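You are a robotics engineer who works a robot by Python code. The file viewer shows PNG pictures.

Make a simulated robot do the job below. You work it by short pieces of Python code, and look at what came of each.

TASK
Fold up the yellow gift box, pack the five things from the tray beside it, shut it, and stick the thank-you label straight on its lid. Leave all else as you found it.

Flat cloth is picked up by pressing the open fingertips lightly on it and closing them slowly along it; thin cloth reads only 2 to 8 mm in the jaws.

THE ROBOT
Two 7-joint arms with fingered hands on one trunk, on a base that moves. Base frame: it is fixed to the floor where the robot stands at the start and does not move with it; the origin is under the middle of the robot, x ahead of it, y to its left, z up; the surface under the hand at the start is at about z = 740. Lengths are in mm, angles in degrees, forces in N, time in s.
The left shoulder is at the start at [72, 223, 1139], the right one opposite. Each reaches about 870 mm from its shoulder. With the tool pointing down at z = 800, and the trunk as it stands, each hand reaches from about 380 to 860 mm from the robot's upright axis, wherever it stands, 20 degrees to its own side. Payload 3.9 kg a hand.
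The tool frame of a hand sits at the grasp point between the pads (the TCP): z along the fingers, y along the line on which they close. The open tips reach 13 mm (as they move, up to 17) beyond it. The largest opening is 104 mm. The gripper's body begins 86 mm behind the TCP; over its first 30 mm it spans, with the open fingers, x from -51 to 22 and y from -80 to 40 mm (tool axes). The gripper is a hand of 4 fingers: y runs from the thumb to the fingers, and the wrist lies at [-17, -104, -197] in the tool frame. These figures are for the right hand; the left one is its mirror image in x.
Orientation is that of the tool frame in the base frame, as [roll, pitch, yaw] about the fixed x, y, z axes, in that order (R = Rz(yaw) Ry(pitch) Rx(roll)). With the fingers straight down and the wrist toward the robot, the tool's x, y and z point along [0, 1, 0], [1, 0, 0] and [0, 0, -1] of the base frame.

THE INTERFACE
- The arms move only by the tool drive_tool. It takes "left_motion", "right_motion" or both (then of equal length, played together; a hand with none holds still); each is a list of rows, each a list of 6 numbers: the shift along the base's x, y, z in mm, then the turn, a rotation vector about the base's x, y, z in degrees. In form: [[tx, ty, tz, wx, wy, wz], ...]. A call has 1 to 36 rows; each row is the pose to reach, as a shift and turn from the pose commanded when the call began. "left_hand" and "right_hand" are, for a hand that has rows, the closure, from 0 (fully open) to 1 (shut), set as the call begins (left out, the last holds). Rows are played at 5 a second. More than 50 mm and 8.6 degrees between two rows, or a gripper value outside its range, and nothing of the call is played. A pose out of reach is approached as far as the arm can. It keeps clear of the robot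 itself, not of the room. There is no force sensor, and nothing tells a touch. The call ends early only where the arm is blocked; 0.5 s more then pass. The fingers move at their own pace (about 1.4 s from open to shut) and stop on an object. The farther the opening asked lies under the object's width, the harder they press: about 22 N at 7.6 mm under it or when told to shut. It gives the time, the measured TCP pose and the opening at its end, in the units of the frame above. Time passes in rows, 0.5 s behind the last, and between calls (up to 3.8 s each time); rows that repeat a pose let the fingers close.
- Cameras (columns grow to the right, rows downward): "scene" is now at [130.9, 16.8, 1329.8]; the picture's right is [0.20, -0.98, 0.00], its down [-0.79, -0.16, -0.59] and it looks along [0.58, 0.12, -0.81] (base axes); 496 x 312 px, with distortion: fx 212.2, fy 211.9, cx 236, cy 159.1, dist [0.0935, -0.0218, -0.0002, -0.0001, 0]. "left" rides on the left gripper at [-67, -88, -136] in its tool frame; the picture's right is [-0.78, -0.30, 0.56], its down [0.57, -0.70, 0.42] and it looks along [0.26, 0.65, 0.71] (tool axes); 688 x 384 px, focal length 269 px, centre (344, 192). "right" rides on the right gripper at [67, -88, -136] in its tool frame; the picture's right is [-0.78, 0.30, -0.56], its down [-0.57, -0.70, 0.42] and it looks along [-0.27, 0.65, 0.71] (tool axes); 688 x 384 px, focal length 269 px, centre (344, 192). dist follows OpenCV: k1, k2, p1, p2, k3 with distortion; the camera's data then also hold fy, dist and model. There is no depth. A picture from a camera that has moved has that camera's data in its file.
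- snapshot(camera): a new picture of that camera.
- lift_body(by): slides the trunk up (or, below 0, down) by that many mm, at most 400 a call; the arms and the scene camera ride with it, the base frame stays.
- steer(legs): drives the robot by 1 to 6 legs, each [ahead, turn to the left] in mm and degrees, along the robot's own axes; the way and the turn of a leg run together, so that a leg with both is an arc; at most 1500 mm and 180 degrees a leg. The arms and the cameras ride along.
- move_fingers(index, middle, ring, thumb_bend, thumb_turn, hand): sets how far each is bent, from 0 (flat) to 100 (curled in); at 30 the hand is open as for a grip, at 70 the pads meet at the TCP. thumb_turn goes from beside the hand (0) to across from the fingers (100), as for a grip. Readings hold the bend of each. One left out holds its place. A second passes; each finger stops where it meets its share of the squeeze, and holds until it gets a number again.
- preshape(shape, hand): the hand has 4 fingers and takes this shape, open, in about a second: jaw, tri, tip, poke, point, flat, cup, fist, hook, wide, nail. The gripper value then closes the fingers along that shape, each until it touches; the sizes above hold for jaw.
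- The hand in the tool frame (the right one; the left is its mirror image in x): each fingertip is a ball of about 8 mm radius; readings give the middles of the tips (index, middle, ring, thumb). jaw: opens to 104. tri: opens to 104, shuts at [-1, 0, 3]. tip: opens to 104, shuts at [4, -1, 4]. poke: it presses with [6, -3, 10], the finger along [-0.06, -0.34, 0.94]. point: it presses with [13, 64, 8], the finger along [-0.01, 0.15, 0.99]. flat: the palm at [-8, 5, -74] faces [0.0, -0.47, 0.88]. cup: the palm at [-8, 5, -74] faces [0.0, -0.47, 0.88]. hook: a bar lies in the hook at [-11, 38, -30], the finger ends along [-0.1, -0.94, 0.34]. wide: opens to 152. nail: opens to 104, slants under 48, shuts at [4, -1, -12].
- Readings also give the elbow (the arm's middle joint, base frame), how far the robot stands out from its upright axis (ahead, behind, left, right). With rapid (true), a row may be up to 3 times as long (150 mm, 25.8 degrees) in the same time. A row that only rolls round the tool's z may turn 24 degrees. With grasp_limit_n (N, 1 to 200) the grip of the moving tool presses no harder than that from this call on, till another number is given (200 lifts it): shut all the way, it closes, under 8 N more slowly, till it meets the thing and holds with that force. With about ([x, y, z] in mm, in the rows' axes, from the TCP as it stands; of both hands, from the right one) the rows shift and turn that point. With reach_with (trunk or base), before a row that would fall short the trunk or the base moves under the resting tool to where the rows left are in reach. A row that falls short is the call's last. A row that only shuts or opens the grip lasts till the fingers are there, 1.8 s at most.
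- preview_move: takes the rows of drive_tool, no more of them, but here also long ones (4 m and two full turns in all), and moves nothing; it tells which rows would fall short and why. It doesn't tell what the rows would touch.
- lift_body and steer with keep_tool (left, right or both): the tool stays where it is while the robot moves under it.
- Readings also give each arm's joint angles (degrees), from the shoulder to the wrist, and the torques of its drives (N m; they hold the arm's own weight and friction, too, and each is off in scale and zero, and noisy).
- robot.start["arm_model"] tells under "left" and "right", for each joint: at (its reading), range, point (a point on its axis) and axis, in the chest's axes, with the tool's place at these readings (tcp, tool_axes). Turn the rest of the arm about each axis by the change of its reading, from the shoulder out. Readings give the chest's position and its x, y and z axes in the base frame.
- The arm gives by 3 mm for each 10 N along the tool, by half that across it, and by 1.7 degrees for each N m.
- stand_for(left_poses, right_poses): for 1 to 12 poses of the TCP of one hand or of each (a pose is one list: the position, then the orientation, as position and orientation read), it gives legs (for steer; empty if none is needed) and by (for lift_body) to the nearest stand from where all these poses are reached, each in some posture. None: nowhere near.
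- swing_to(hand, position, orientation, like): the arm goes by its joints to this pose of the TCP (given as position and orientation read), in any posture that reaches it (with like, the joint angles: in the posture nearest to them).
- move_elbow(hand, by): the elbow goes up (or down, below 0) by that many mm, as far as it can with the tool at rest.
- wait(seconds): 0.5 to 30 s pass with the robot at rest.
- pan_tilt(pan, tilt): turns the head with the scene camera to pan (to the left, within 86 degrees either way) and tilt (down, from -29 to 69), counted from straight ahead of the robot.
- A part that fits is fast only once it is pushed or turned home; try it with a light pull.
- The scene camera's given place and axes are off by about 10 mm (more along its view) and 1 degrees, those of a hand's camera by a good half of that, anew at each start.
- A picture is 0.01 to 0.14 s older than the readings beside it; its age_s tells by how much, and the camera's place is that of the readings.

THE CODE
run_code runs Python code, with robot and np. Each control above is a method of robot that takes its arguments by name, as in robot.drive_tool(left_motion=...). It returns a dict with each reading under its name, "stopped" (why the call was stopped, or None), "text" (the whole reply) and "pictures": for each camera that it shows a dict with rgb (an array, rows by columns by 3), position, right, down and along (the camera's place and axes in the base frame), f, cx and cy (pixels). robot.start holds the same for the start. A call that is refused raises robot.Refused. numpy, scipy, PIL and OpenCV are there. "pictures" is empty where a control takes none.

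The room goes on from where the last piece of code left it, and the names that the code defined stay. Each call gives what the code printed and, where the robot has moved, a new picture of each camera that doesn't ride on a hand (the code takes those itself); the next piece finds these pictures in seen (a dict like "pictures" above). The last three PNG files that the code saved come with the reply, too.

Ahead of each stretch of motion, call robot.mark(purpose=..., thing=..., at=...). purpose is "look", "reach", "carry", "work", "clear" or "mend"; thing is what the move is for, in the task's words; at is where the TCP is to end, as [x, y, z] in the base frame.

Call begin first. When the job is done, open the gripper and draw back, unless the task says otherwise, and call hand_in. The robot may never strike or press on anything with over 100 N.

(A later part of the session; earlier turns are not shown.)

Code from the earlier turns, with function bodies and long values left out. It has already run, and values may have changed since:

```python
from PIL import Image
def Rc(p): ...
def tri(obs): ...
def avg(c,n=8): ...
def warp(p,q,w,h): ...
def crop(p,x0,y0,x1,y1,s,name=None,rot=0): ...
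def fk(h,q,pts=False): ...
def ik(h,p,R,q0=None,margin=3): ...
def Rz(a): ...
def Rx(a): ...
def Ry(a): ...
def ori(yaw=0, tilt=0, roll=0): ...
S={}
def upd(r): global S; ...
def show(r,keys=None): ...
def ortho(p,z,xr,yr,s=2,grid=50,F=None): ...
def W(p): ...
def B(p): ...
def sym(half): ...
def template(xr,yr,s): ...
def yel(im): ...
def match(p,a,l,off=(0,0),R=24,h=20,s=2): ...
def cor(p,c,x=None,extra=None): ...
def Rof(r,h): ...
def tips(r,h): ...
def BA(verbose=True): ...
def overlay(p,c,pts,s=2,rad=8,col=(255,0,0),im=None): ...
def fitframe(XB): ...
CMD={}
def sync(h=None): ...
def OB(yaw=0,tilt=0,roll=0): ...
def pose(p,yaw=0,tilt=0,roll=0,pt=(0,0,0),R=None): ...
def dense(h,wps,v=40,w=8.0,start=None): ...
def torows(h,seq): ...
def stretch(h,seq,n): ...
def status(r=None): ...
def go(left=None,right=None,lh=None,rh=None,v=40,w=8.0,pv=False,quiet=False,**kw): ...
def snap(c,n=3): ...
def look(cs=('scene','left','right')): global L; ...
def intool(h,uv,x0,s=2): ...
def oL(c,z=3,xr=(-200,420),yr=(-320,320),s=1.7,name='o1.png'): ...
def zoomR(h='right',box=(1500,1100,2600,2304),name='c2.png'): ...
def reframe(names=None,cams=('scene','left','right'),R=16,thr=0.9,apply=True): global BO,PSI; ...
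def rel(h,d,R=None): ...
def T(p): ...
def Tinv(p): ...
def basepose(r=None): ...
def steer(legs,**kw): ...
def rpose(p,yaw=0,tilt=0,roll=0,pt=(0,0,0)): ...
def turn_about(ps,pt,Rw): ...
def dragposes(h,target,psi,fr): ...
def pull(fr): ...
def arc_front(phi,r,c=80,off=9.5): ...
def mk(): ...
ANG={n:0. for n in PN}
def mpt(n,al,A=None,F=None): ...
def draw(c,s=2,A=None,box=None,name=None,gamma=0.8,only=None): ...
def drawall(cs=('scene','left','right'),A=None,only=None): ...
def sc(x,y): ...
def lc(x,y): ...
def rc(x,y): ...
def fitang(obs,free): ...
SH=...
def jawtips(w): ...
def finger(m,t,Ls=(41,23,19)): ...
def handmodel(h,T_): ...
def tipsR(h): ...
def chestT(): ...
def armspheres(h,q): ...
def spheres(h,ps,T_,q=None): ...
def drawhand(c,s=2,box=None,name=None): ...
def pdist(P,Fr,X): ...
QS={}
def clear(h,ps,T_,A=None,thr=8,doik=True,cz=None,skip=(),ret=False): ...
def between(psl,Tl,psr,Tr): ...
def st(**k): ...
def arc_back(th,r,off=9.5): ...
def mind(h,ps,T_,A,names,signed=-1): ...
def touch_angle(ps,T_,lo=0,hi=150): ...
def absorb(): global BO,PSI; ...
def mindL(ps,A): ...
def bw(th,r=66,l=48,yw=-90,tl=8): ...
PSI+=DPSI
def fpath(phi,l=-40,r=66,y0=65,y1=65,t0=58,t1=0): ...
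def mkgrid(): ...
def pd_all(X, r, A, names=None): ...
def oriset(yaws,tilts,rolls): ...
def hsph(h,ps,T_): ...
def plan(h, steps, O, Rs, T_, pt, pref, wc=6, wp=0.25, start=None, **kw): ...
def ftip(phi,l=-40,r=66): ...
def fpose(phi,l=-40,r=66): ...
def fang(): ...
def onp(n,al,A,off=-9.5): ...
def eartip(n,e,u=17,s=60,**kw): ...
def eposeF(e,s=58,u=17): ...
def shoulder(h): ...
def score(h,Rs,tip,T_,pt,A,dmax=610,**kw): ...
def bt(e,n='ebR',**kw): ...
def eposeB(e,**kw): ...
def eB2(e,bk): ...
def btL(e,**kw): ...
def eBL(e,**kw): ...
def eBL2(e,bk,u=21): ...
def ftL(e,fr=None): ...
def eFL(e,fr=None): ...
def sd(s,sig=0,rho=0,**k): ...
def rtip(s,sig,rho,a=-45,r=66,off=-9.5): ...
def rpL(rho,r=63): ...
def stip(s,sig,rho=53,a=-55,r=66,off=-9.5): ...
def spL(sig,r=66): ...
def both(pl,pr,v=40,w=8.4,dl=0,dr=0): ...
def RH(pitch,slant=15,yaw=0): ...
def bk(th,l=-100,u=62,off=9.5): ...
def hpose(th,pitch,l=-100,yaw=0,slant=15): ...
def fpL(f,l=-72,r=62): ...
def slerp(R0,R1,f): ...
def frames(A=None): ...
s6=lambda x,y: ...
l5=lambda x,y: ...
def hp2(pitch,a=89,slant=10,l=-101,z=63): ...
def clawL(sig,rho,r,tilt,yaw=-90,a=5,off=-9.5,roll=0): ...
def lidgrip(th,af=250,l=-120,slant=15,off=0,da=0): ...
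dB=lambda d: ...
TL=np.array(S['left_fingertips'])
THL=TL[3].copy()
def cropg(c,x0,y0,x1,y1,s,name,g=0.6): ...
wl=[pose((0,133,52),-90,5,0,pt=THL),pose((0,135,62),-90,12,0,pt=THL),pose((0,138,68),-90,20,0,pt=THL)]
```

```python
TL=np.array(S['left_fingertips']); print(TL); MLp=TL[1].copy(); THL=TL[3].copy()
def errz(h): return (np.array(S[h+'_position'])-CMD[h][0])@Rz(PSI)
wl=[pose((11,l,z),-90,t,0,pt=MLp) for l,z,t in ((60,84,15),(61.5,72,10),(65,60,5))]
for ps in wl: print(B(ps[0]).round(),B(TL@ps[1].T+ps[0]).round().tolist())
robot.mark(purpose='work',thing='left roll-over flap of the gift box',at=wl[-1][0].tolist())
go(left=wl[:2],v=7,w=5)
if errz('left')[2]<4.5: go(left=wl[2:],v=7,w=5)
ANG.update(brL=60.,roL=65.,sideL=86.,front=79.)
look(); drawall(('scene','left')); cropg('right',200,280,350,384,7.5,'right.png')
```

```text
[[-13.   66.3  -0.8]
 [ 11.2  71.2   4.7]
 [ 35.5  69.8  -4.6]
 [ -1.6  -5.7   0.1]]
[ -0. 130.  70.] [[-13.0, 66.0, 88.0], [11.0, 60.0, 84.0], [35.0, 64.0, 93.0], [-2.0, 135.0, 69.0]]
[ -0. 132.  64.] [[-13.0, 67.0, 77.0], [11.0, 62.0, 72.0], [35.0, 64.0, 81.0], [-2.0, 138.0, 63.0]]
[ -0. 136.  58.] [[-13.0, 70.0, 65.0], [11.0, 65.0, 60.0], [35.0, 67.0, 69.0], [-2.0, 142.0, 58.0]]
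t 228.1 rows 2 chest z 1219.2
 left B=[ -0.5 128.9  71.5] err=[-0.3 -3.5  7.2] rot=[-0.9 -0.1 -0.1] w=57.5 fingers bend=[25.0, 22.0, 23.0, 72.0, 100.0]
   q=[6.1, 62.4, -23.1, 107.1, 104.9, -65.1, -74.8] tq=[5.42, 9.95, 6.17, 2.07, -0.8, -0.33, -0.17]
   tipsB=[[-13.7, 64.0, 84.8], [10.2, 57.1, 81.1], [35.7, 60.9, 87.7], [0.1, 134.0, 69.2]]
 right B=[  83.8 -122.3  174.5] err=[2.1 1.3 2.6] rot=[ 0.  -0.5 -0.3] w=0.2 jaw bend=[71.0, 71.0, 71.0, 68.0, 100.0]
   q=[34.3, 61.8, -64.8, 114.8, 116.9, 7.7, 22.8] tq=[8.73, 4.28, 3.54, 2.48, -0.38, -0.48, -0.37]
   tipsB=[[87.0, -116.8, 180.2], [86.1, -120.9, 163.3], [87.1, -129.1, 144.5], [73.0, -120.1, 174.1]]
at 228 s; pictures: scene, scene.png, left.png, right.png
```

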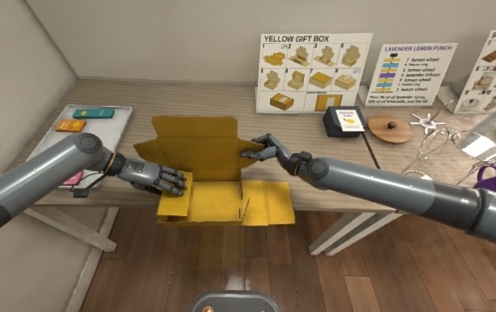

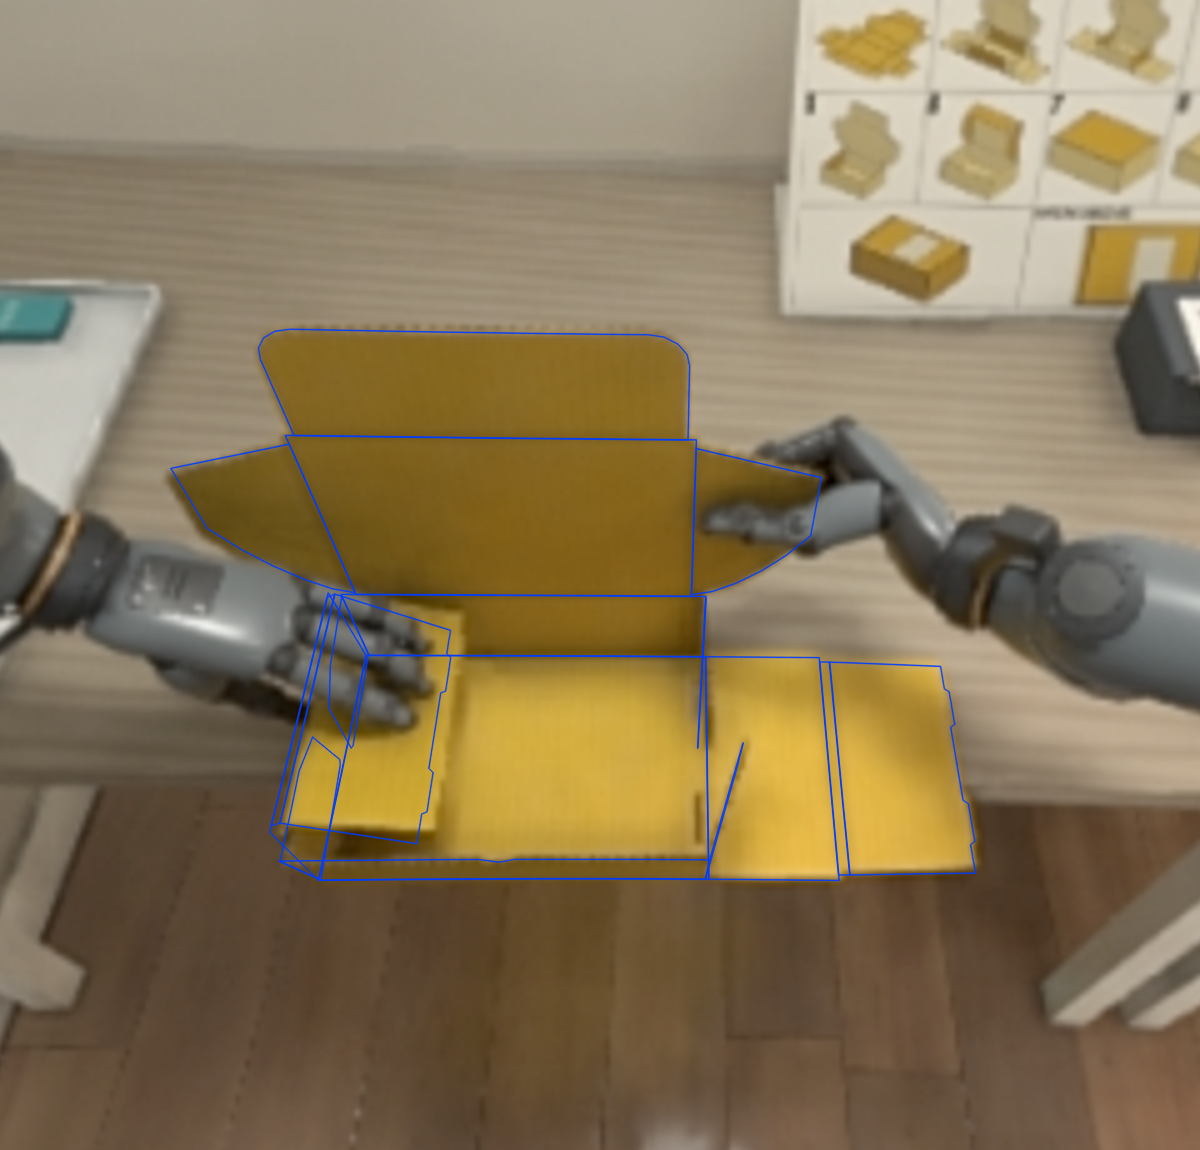

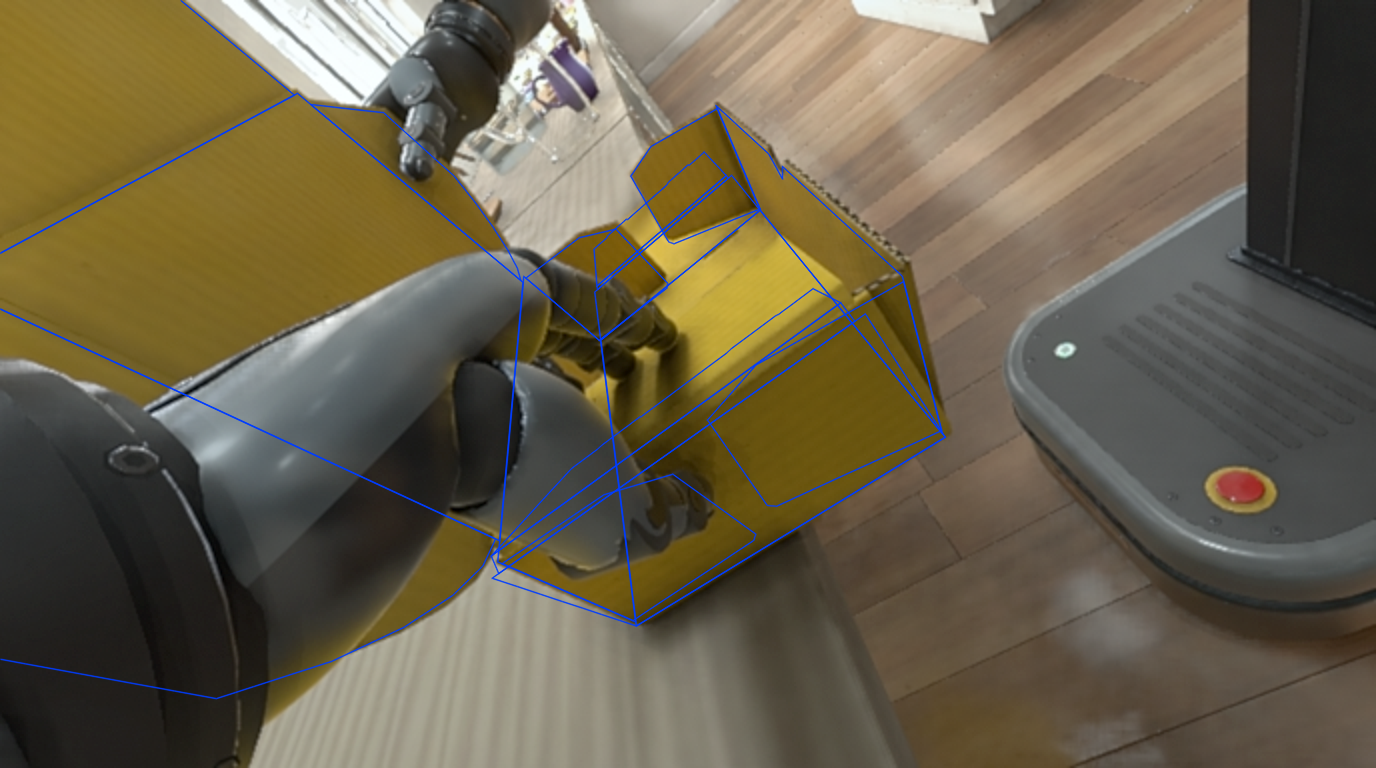

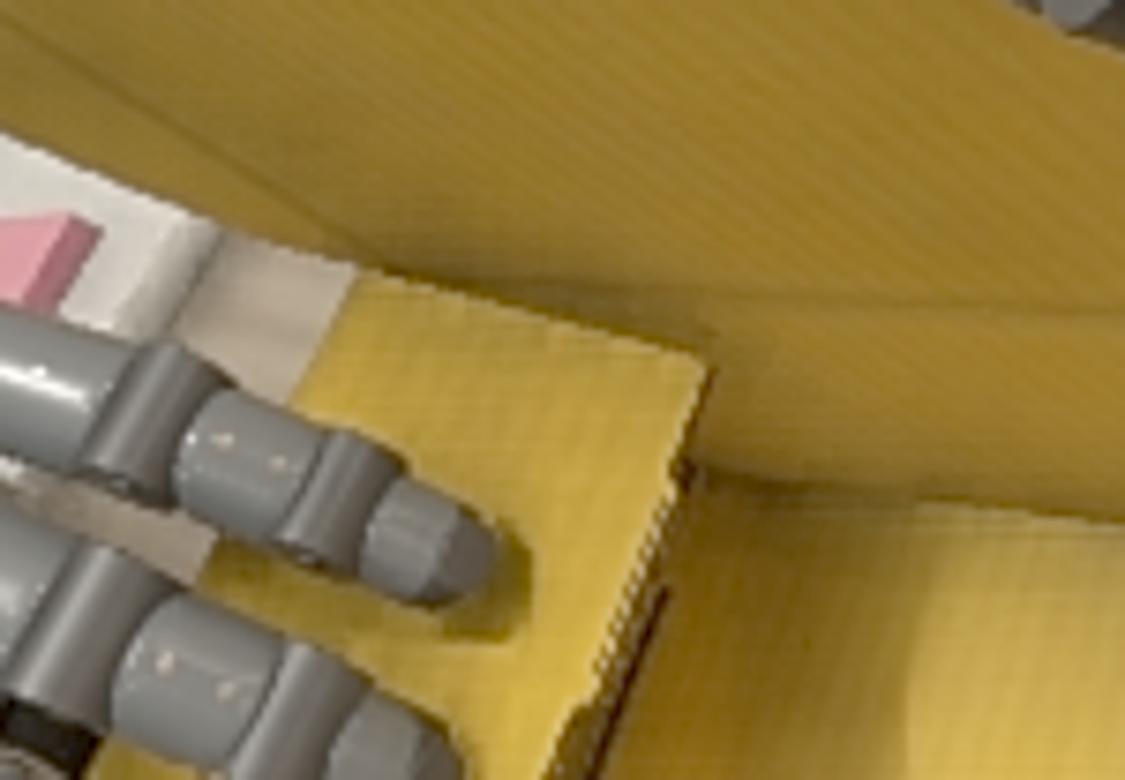

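```python
TL=np.array(S['left_fingertips']); print(TL); TL[3]=[0.,-9,2]; MLp=TL[1].copy(); THL=TL[3].copy(); RLp=TL[2].copy(); TLr=TL*[-1,1,1]
A0=sd('L',86,88,front=76.)
wl=[pose((11,63,99),-90,9,0,pt=MLp),pose((2,63,100),-75,-3,0,pt=MLp),pose((-14,61,100),-55,-4,0,pt=MLp),pose((-32,57,99),-35,-2,0,pt=MLp),pose((-39,55,98),-20,6,0,pt=MLp),pose((-39,55,97),-15,22,0,pt=MLp)]
QS.clear()
for ps in wl: print(B(ps[0]).round(),B(TL@ps[1].T+ps[0]).round().tolist(),clear('left',ps,TLr,A0,thr=8),QS['left'].round())
def ringpose(psi,r,roll,tilt,yaw=-15,ath=-91.,over=0,sig=89):
    p=rtip('L',sig,90+psi+(90-sig),a=0,r=r,off=-9.5+over); ps=pose(p,yaw,tilt,roll,pt=RLp); th=B(ps[1]@THL+ps[0])
    return (ps[0]+dB((ath-th[0],0,0)),ps[1])
print()
for a_ in [(0,40,-8,22),(20,41,-4,12),(40,42,6,0),(60,43,14,-12),(75,44,19,-18),(90,45,22,-20)]:
    ps=ringpose(*a_); print(a_,B(ps[0]).round(),B(TL@ps[1].T+ps[0]).round().tolist(),clear('left',ps,TLr,sd('L',89,91+a_[0],front=88.),thr=8),QS['left'].round(),between(ps,TLr,CMD['right'],SH['shut']))
```

```text
[[-13.   66.3  -0.8]
 [ 10.9  72.3   4.2]
 [ 36.4  69.7  -3. ]
 [  0.6  -5.4   1.3]]
[  0. 135.  92.] [[-13.0, 70.0, 103.0], [11.0, 63.0, 99.0], [36.0, 67.0, 106.0], [0.0, 144.0, 88.0]] ik0 el110 w-66 roL-middleT:-5 roL-indexT:-0 [  6.  65. -22. 110. 105. -66. -72.]
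[-27. 130. 108.] [[-23.0, 62.0, 105.0], [2.0, 63.0, 100.0], [26.0, 72.0, 107.0], [-30.0, 138.0, 106.0]] ik0 el128 w-58 roL-middleT:-4 roL-indexT:1 [ -3.  70. -20. 128.  82. -58. -40.]
[-64. 114. 109.] [[-37.0, 52.0, 105.0], [-14.0, 61.0, 100.0], [6.0, 77.0, 107.0], [-69.0, 121.0, 108.0]] ik0 el139 w-56 roL-middleT:-4 roL-indexT:0 [-18.  64. -15. 139.  56. -56. -13.]
[-97.  89. 106.] [[-50.0, 41.0, 104.0], [-32.0, 57.0, 99.0], [-19.0, 79.0, 106.0], [-105.0, 95.0, 104.0]] ik8 el141 w-89 roL-middleT:-6 roL-indexT:-2 [-31. -20.  -8. 141.   6. -89. -48.]
[-111.   70.   95.] [[-53.0, 35.0, 102.0], [-39.0, 55.0, 98.0], [-33.0, 80.0, 105.0], [-119.0, 72.0, 92.0]] ik19 el141 w-63 roL-middleT:-7 roL-indexT:-1 [-49. -20. -22. 141.   1. -63. -39.]
[-108.   62.   74.] [[-52.0, 34.0, 99.0], [-39.0, 55.0, 97.0], [-37.0, 81.0, 103.0], [-115.0, 64.0, 69.0]] ik0 el141 w-34 roL-middleT:-8 roL-indexT:-2 [-61.  -7. -22. 141.  21. -34. -43.]

(0, 40, -8, 22) [-83.  55.  74.] [[-27.0, 30.0, 101.0], [-14.0, 51.0, 96.0], [-12.0, 77.0, 98.0], [-91.0, 56.0, 69.0]] ik0 el139 w-40 front-thumbT:-0 roL-middleT:-2 roL-ringT:0 [-53.  -8. -18. 139.  26. -40. -37.] hands indexT/thumbT:178
(20, 41, -4, 12) [-83.  56.  67.] [[-23.0, 28.0, 83.0], [-11.0, 49.0, 77.0], [-8.0, 75.0, 82.0], [-91.0, 58.0, 63.0]] ik0 el138 w-51 front-thumbT:-0 roL-ringT:0 roL-middleT:4 [-49. -14. -20. 138.   8. -51. -31.] hands indexM/thumbT:177
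(40, 42, 6, 0) [-82.  61.  59.] [[-22.0, 31.0, 59.0], [-10.0, 53.0, 56.0], [-6.0, 77.0, 66.0], [-91.0, 63.0, 57.0]] ik0 el133 w-59 front-thumbT:-0 roL-ringT:-0 [-45. -20. -26. 133. -17. -59. -26.] hands indexP/thumbT:176
(60, 43, 14, -12) [-82.  67.  55.] [[-22.0, 41.0, 39.0], [-11.0, 63.0, 39.0], [-6.0, 86.0, 52.0], [-91.0, 69.0, 55.0]] ik0 el125 w-69 front-thumbT:0 roL-ringT:-0 [-37. -20. -27. 125. -34. -69. -18.] hands indexP/thumbT:176
(75, 44, 19, -18) [-82.  73.  50.] [[-22.0, 51.0, 27.0], [-12.0, 74.0, 28.0], [-7.0, 95.0, 44.0], [-91.0, 75.0, 50.0]] ik0 el120 w-73 front-thumbT:0 front-thumbP:7 roL-ringT:-0 [-33. -20. -27. 120. -42. -73. -14.] hands palm/thumbT:177
(90, 45, 22, -20) [-82.  83.  44.] [[-23.0, 63.0, 18.0], [-12.0, 86.0, 21.0], [-7.0, 106.0, 38.0], [-91.0, 85.0, 45.0]] ik0 el118 w-74 floor+indexT:7 front-thumbT:0 front-thumbP:6 efL+ringT:2 ebL+ringT:7 sideL+ringT:6 roL-ringT:-0 roL-ringM:7 [-32. -20. -26. 118. -44. -74. -12.] hands forearm/thumbP:177
at 228 s; pictures: none, as the robot has not moved
```

```python
robot.mark(purpose='mend',thing='left roll-over flap of the gift box',at=pose((11,63,103),-90,10,0,pt=MLp)[0].tolist())
go(left=[pose((11,62,92),-90,11,0,pt=MLp),pose((11,64,103),-90,10,0,pt=MLp)],v=14,quiet=True)
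r=upd(robot.lift_body(by=110,keep_tool='both')); print(r['text'][:300],r['stopped'],r['chest position']); status()
ANG.update(brL=42.,roL=42.,sideL=85.,front=76.)
look(); drawall()
```

```text
time_s: 231.5
left_position: [379.1, 517.0, 835.3]
left_orientation: [170.0, 0.2, -8.2]
left_width: 57.4
left_shape: fingers
left_bend: [25.0, 26.0, 23.0, 71.0, 100.0]
left_fingertips: [[-13.0, 66.3, -0.8], [10.8, 64.0, 7.9], [36.4, 69.7, -3.0], [-0.2, -5.3, 1.1]]
left_joint angles: [8.4, 54.7, -30. None [-85.0, 340.5, 1328.2]
 left B=[ -1.  136.7  96.3] err=[-1.1  0.8  1.7] rot=[ 0.   0.2 -0.1] w=57.4 fingers bend=[25.0, 26.0, 23.0, 71.0, 100.0]
   q=[8.4, 54.7, -30.1, 94.4, 100.9, -63.0, -83.6] tq=[8.67, 9.84, 7.7, 4.99, 0.39, 0.02, -0.04]
   tipsB=[[-14.1, 71.6, 108.6], [9.6, 72.3, 99.6], [35.3, 68.5, 111.2], [-1.2, 141.7, 94.3]]
 right B=[  84.4 -122.   175.1] err=[2.6 1.6 3.2] rot=[ 0.1 -0.3 -0.3] w=0.2 jaw bend=[71.0, 71.0, 71.0, 68.0, 100.0]
   q=[7.1, 32.4, -33.7, 93.8, 109.5, -21.0, -1.6] tq=[6.21, 3.54, 0.96, 2.53, -0.77, -0.12, -0.44]
   tipsB=[[87.6, -116.5, 180.8], [86.6, -120.6, 163.9], [87.5, -128.8, 145.1], [73.5, -119.9, 174.8]]
at 231 s; pictures: scene, scene.png, left.png, right.png
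```

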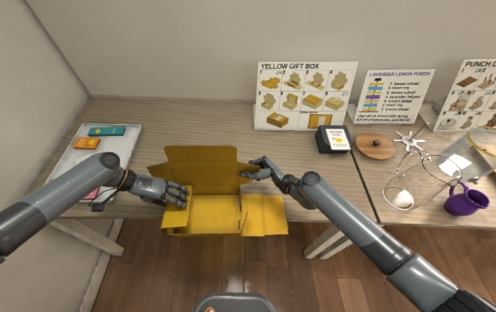

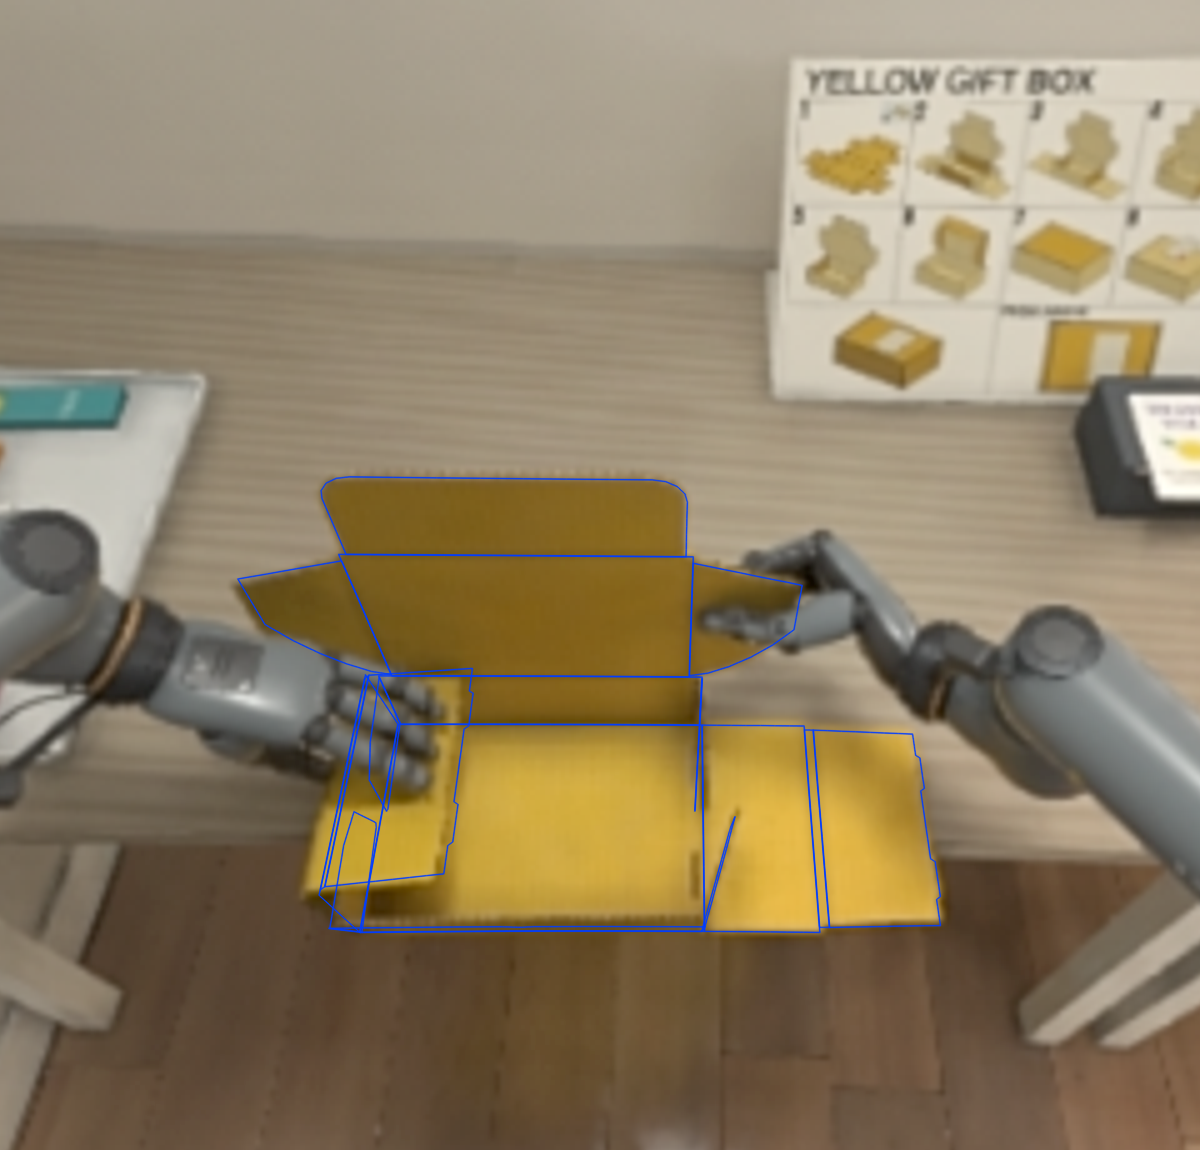

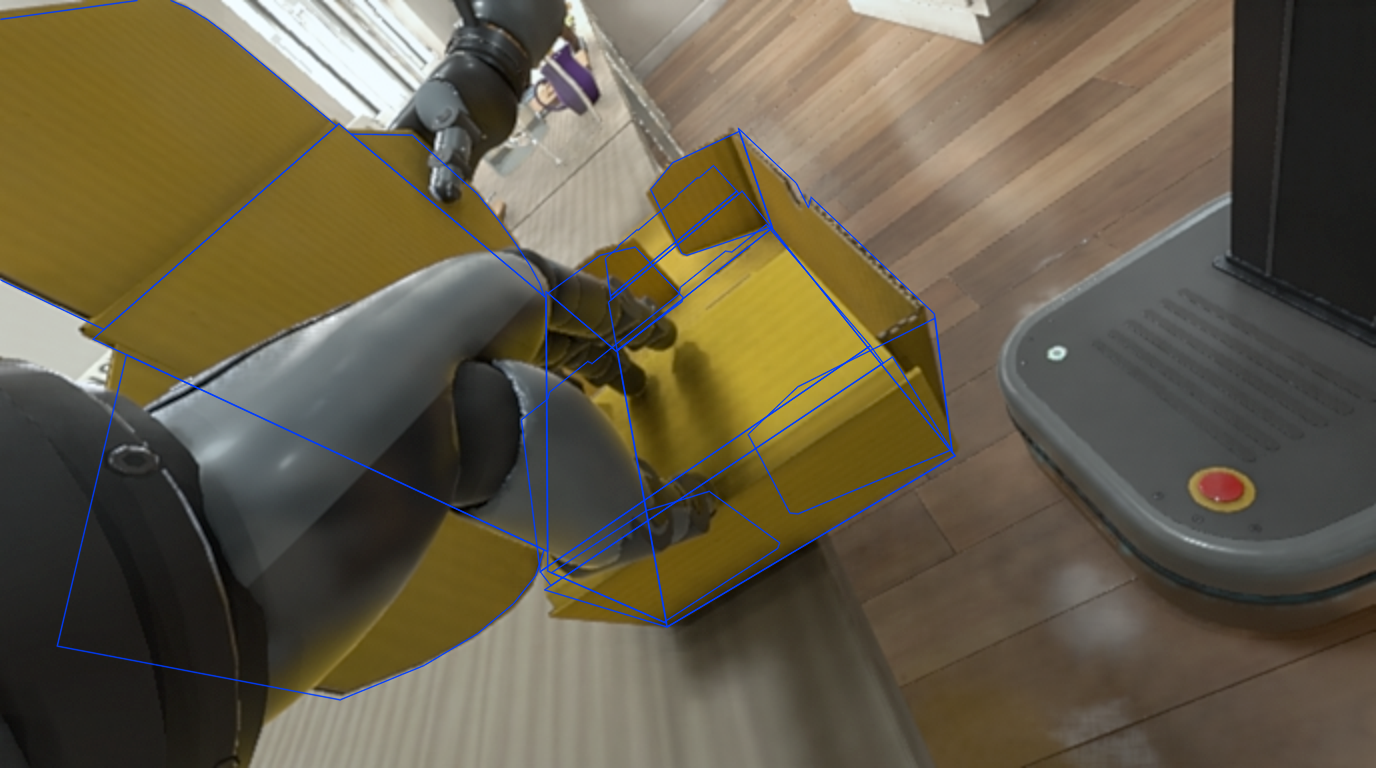

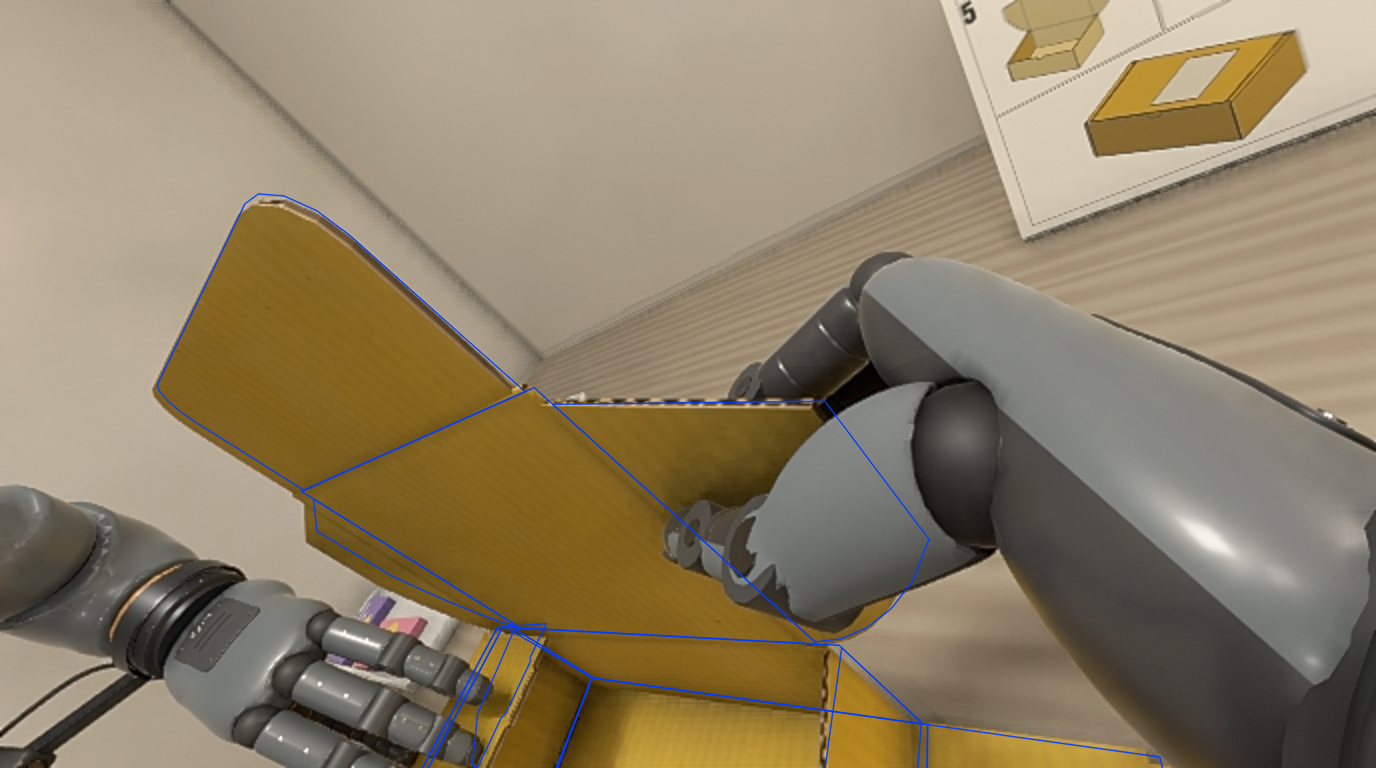

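```python
TL=np.array(S['left_fingertips']); MLp=TL[1].copy(); THL=TL[3].copy(); RLp=TL[2].copy(); TLr=TL*[-1,1,1]
ANG.update(sideL=77.,brL=50.,roL=50.,front=75.)
wl=[pose((8,71,99.5),-84,3,0,pt=MLp),pose((-4,69,99),-68,1,0,pt=MLp),pose((-22,66,99),-50,1,0,pt=MLp),pose((-40,63,99),-33,1,0,pt=MLp),pose((-48,61,99),-20,6,0,pt=MLp),pose((-48,60,98),-15,22,0,pt=MLp)]
QS.clear()
for ps in wl: print(B(ps[0]).round(),B(TL@ps[1].T+ps[0]).round().tolist(),clear('left',ps,TLr,thr=8),QS['left'].round())
go(left=wl,pv=True);
```

```text
[ -9. 134. 104.] [[-15.0, 67.0, 108.0], [8.0, 71.0, 100.0], [34.0, 69.0, 111.0], [-10.0, 139.0, 103.0]] ik0 el105 w-56 brL-thumbT:7 roL-middleT:-0 roL-thumbT:7 [  5.  58. -31. 105.  90. -56. -68.]
[-38. 124. 106.] [[-25.0, 58.0, 108.0], [-4.0, 69.0, 99.0], [22.0, 73.0, 110.0], [-40.0, 129.0, 105.0]] ik0 el116 w-47 roL-middleT:-1 roL-indexT:7 [ -8.  58. -28. 116.  72. -47. -45.]
[-71. 108. 106.] [[-39.0, 49.0, 108.0], [-22.0, 66.0, 99.0], [1.0, 78.0, 110.0], [-75.0, 112.0, 105.0]] ik0 el124 w-45 roL-middleT:-1 roL-thumbT:7 [-23.  47. -22. 124.  45. -45. -24.]
[-100.   89.  106.] [[-51.0, 42.0, 108.0], [-40.0, 63.0, 99.0], [-21.0, 81.0, 110.0], [-104.0, 92.0, 105.0]] ik0 el128 w-47 roL-middleT:-1 [-35.  30. -22. 128.  19. -47. -10.]
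[-112.   73.  100.] [[-55.0, 38.0, 108.0], [-48.0, 61.0, 99.0], [-35.0, 84.0, 110.0], [-117.0, 74.0, 99.0]] ik0 el127 w-38 roL-middleT:-1 [-44.  15. -23. 127.   3. -38.  -6.]
[-111.   66.   81.] [[-55.0, 37.0, 107.0], [-48.0, 60.0, 98.0], [-40.0, 84.0, 110.0], [-115.0, 67.0, 78.0]] ik0 el118 w-10 front-thumbT:6 roL-middleT:-2 [-50.  11. -24. 118.   5. -10. -11.]
16 rows: every row is in reach
left fingertips at the last pose, as now bent (base frame): [[311.0, 426.0, 847.0], [322.0, 448.0, 838.0], [332.0, 470.0, 850.0], [256.0, 464.0, 819.0]]
at 231 s; pictures: scene
```

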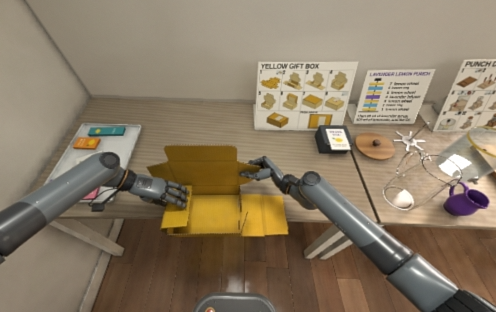

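```python
wl=[pose((8,71,99.5),-84,2,0,pt=MLp),pose((-4,70,99.5),-68,0,0,pt=MLp),pose((-22,69,99.5),-50,0,0,pt=MLp),pose((-40,68,99),-33,1,0,pt=MLp),pose((-49,67,99),-20,6,0,pt=MLp),pose((-50,66,98),-15,22,0,pt=MLp)]
robot.mark(purpose='reach',thing='front wall of the gift box, with the left thumb',at=wl[-1][0].tolist())
go(left=wl,v=30)
look(); drawall()
```

```text
t 235.8 rows 16 chest z 1328.2
 left B=[-113.6   70.6   82.2] err=[-0.7 -1.1  0.9] rot=[-0.1 -0.1  0.1] w=57.6 fingers bend=[25.0, 26.0, 23.0, 71.0, 100.0]
   q=[-49.5, 13.9, -24.2, 116.2, -7.3, -6.9, 3.7] tq=[-3.1, 1.74, 0.9, 7.35, -0.44, 0.65, -0.11]
   tipsB=[[-57.9, 42.3, 107.9], [-49.9, 64.6, 99.4], [-42.9, 89.4, 111.1], [-118.0, 71.5, 79.2]]
 right B=[  84.3 -121.9  175. ] err=[2.5 1.6 3.1] rot=[ 0.1 -0.2 -0.2] w=0.2 jaw bend=[71.0, 71.0, 71.0, 68.0, 100.0]
   q=[7.1, 32.4, -33.8, 93.8, 109.5, -20.9, -1.5] tq=[6.08, 2.98, 1.53, 2.58, -0.65, -0.14, -0.47]
   tipsB=[[87.5, -116.4, 180.7], [86.5, -120.5, 163.8], [87.3, -129.4, 145.9], [73.4, -119.8, 174.7]]
at 236 s; pictures: scene, scene.png, left.png, right.png
```

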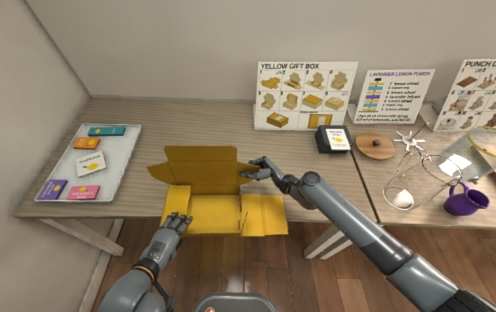

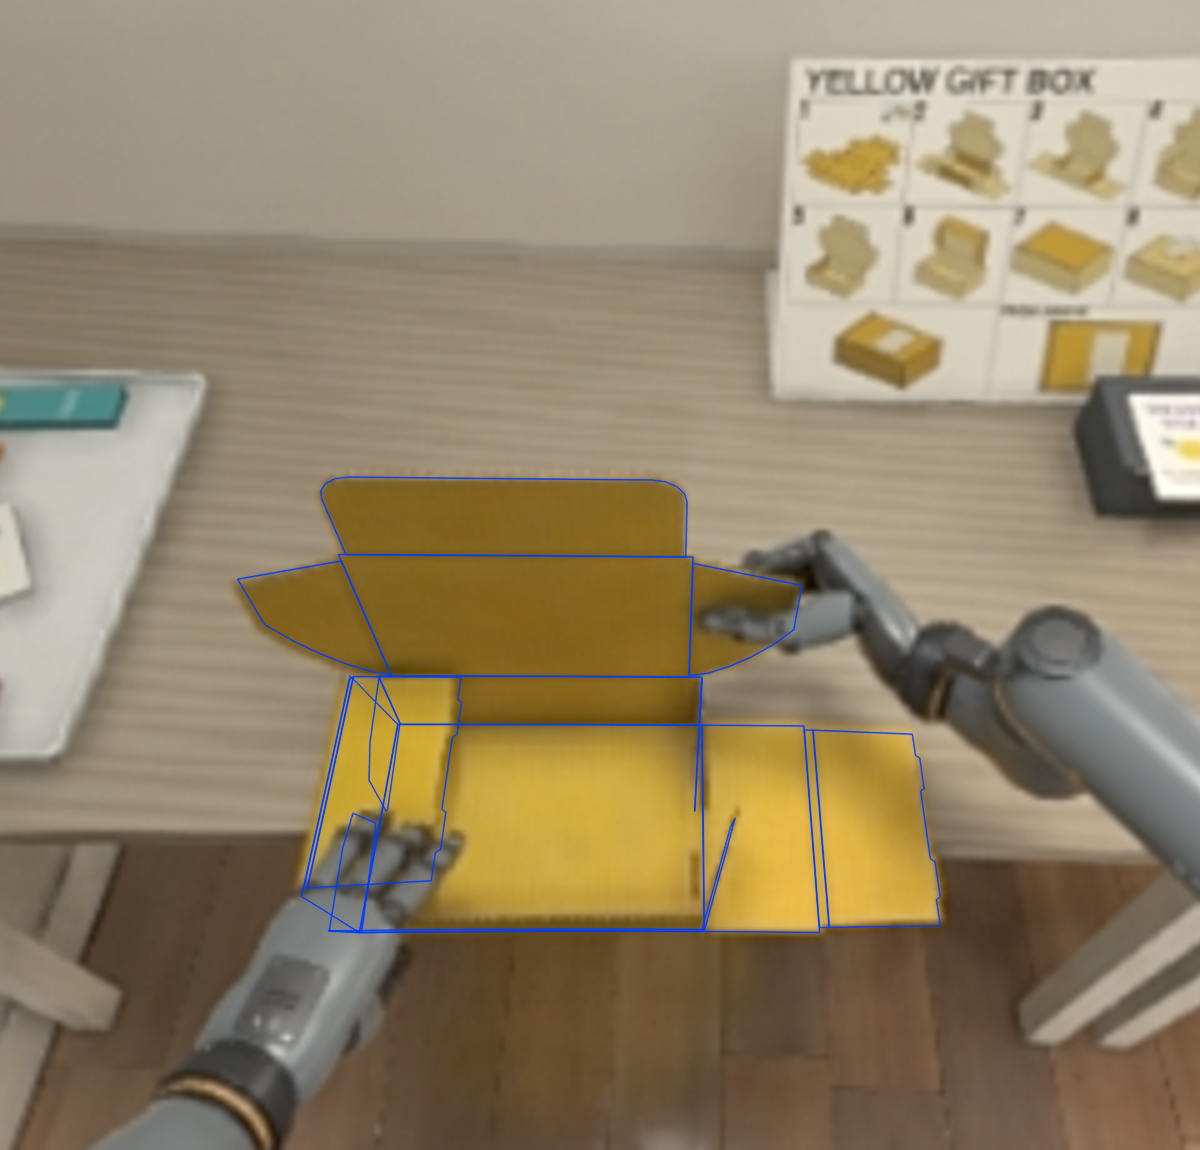

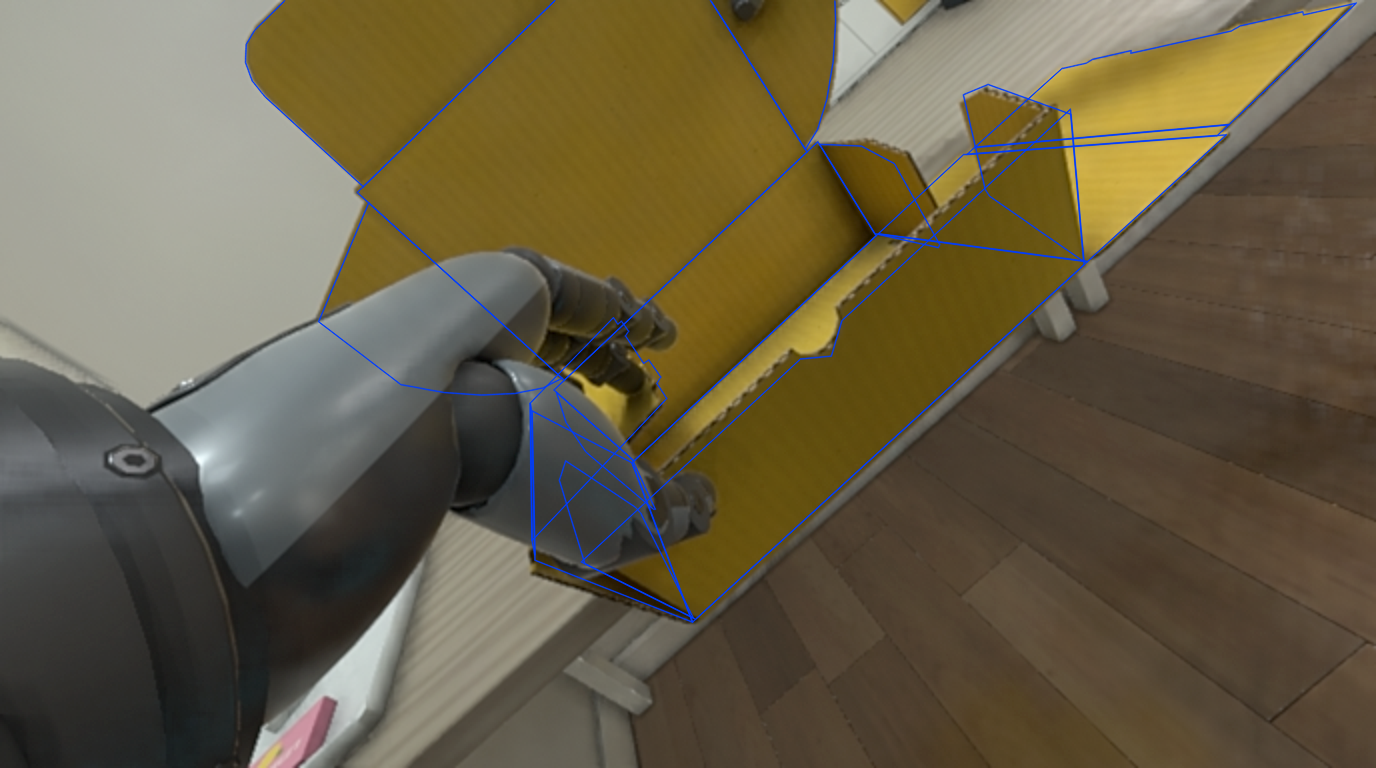

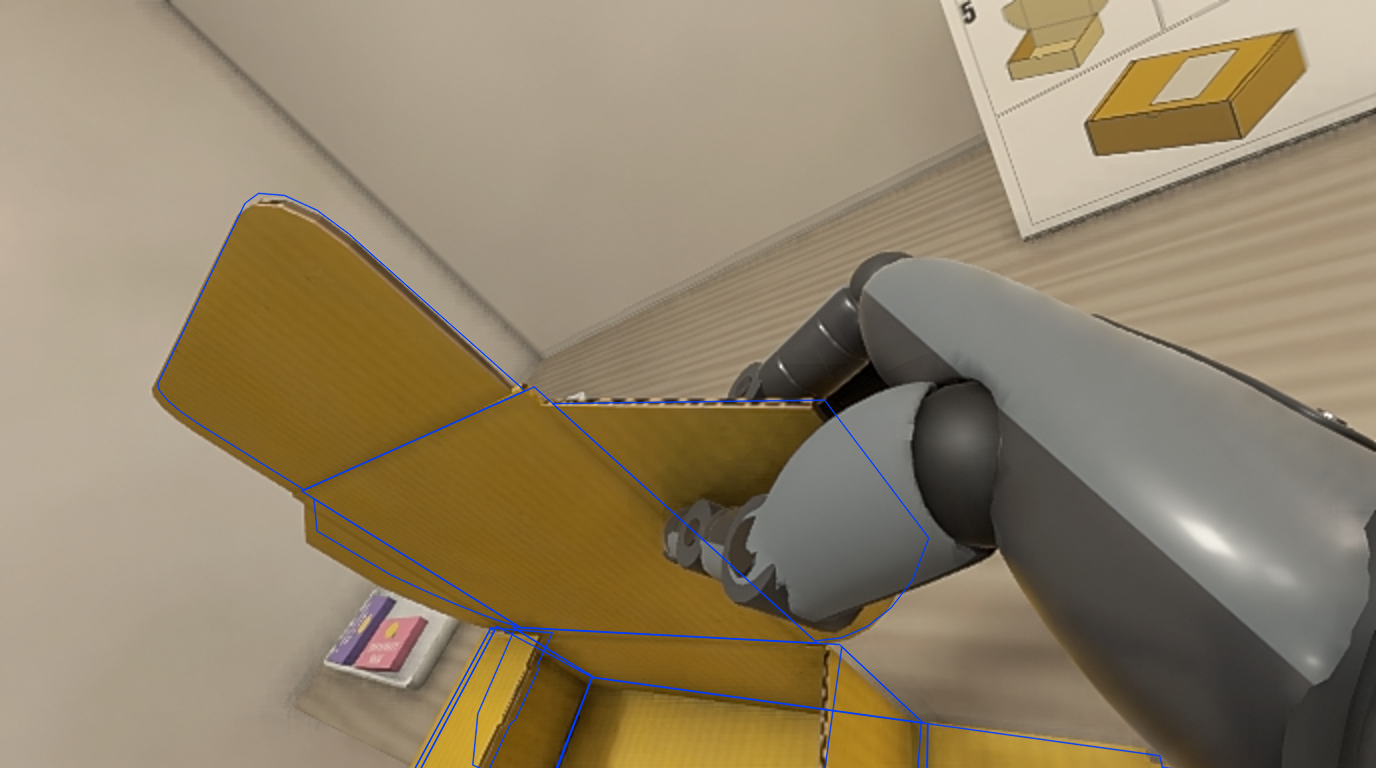

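```python
TL=np.array(S['left_fingertips']); MLp=TL[1].copy(); THL=TL[3].copy(); RLp=TL[2].copy(); TLr=TL*[-1,1,1]
def rp(l,z,roll,tilt,yaw=-15,ath=-90.5):
    ps=pose((0,l,z),yaw,tilt,roll,pt=RLp); th=B(ps[1]@THL+ps[0]); return (ps[0]+dB((ath-th[0],0,0)),ps[1])
wl=[rp(92,105,-10,28,ath=-108),rp(94,99,-20,33,ath=-96),rp(93,93,-22,32,ath=-91),rp(91,86,-22,28),rp(82,83,-20,25),rp(72,81,-17,22)]
AA=[sd('L',75,100,front=77),sd('L',75,101,front=84),sd('L',75,108,front=88),sd('L',75,117,front=88),sd('L',81,116,front=88),sd('L',88,112,front=88)]
for ps,A in zip(wl,AA): print(B(ps[0]).round(),B(TL@ps[1].T+ps[0]).round().tolist(),clear('left',ps,TLr,A,thr=8),QS['left'].round())
go(left=wl,pv=True);
```

```text
[-104.   67.   76.] [[-49.0, 45.0, 110.0], [-41.0, 65.0, 98.0], [-35.0, 92.0, 105.0], [-108.0, 67.0, 73.0]] ik0 el114 w1 front-thumbT:2 roL-middleT:-4 roL-ringT:5 [-45.  21. -25. 114.  15.   1.  -3.]
[-92.  62.  73.] [[-39.0, 48.0, 112.0], [-30.0, 66.0, 97.0], [-25.0, 94.0, 99.0], [-96.0, 62.0, 70.0]] ik0 el108 w11 front-thumbT:-0 roL-middleT:-4 roL-ringT:0 [-40.  27. -28. 108.  22.  11.   6.]
[-87.  61.  70.] [[-33.0, 48.0, 108.0], [-24.0, 65.0, 92.0], [-19.0, 93.0, 93.0], [-91.0, 60.0, 67.0]] ik0 el107 w10 front-thumbT:-0 roL-ringT:-0 roL-middleT:0 [-38.  29. -29. 107.  24.  10.   8.]
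[-86.  61.  67.] [[-30.0, 46.0, 101.0], [-22.0, 63.0, 85.0], [-16.0, 91.0, 86.0], [-91.0, 61.0, 64.0]] ik0 el109 w5 front-thumbT:-1 roL-ringT:1 roL-middleT:5 [-38.  29. -28. 109.  24.   5.   9.]
[-86.  54.  65.] [[-29.0, 37.0, 97.0], [-22.0, 55.0, 81.0], [-14.0, 82.0, 83.0], [-91.0, 54.0, 62.0]] ik0 el110 w-1 front-thumbT:-1 roL-ringT:0 roL-middleT:6 [-38.  27. -27. 110.  21.  -1.   8.]
[-86.  47.  64.] [[-28.0, 26.0, 92.0], [-21.0, 45.0, 77.0], [-13.0, 72.0, 81.0], [-91.0, 47.0, 61.0]] ik0 el112 w-7 front-thumbT:-1 roL-ringT:0 roL-middleT:6 [-39.  23. -26. 112.  17.  -7.   6.]
8 rows: every row is in reach
left fingertips at the last pose, as now bent (base frame): [[336.0, 411.0, 833.0], [346.0, 429.0, 817.0], [357.0, 454.0, 821.0], [278.0, 440.0, 802.0]]
at 236 s; pictures: scene
```

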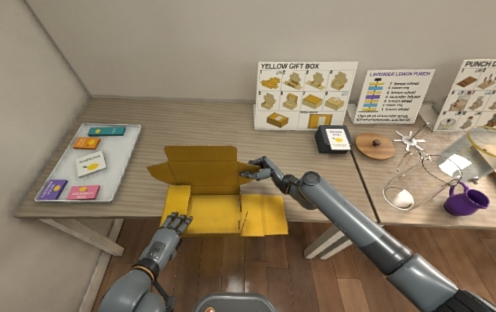

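```python
robot.mark(purpose='work',thing='front wall and left roll-over flap of the gift box',at=wl[-1][0].tolist())
go(left=wl,v=10,w=6)
ANG.update(sideL=88.,brL=56.,roL=56.,front=88.)
look(); drawall(('scene','left')); cropg('right',200,280,350,384,7.5,'right.png')
```

```text
t 237.8 rows 8 chest z 1328.2
 left B=[-85.2  47.3  65.9] err=[0.7 0.7 1.9] rot=[-0.  -0.5  0.4] w=59.2 fingers bend=[25.0, 26.0, 21.0, 71.0, 100.0]
   q=[-38.4, 23.8, -27.5, 110.1, 6.3, -4.6, 17.1] tq=[-2.51, 3.08, 0.79, 6.51, -0.27, 0.04, -0.05]
   tipsB=[[-27.5, 27.1, 94.7], [-21.0, 46.9, 78.7], [-11.0, 73.3, 86.5], [-89.3, 47.2, 62.2]]
 right B=[  84. -122.  175.] err=[2.2 1.5 3.1] rot=[ 0.1 -0.3 -0.3] w=0.2 jaw bend=[71.0, 71.0, 71.0, 68.0, 100.0]
   q=[7.0, 32.4, -33.8, 93.8, 109.5, -20.9, -1.5] tq=[6.44, 3.15, 1.61, 3.05, -0.61, -0.18, -0.46]
   tipsB=[[87.2, -116.5, 180.7], [86.2, -120.7, 163.8], [87.0, -129.5, 145.9], [73.1, -119.9, 174.7]]
at 238 s; pictures: scene, scene.png, left.png, right.png
```

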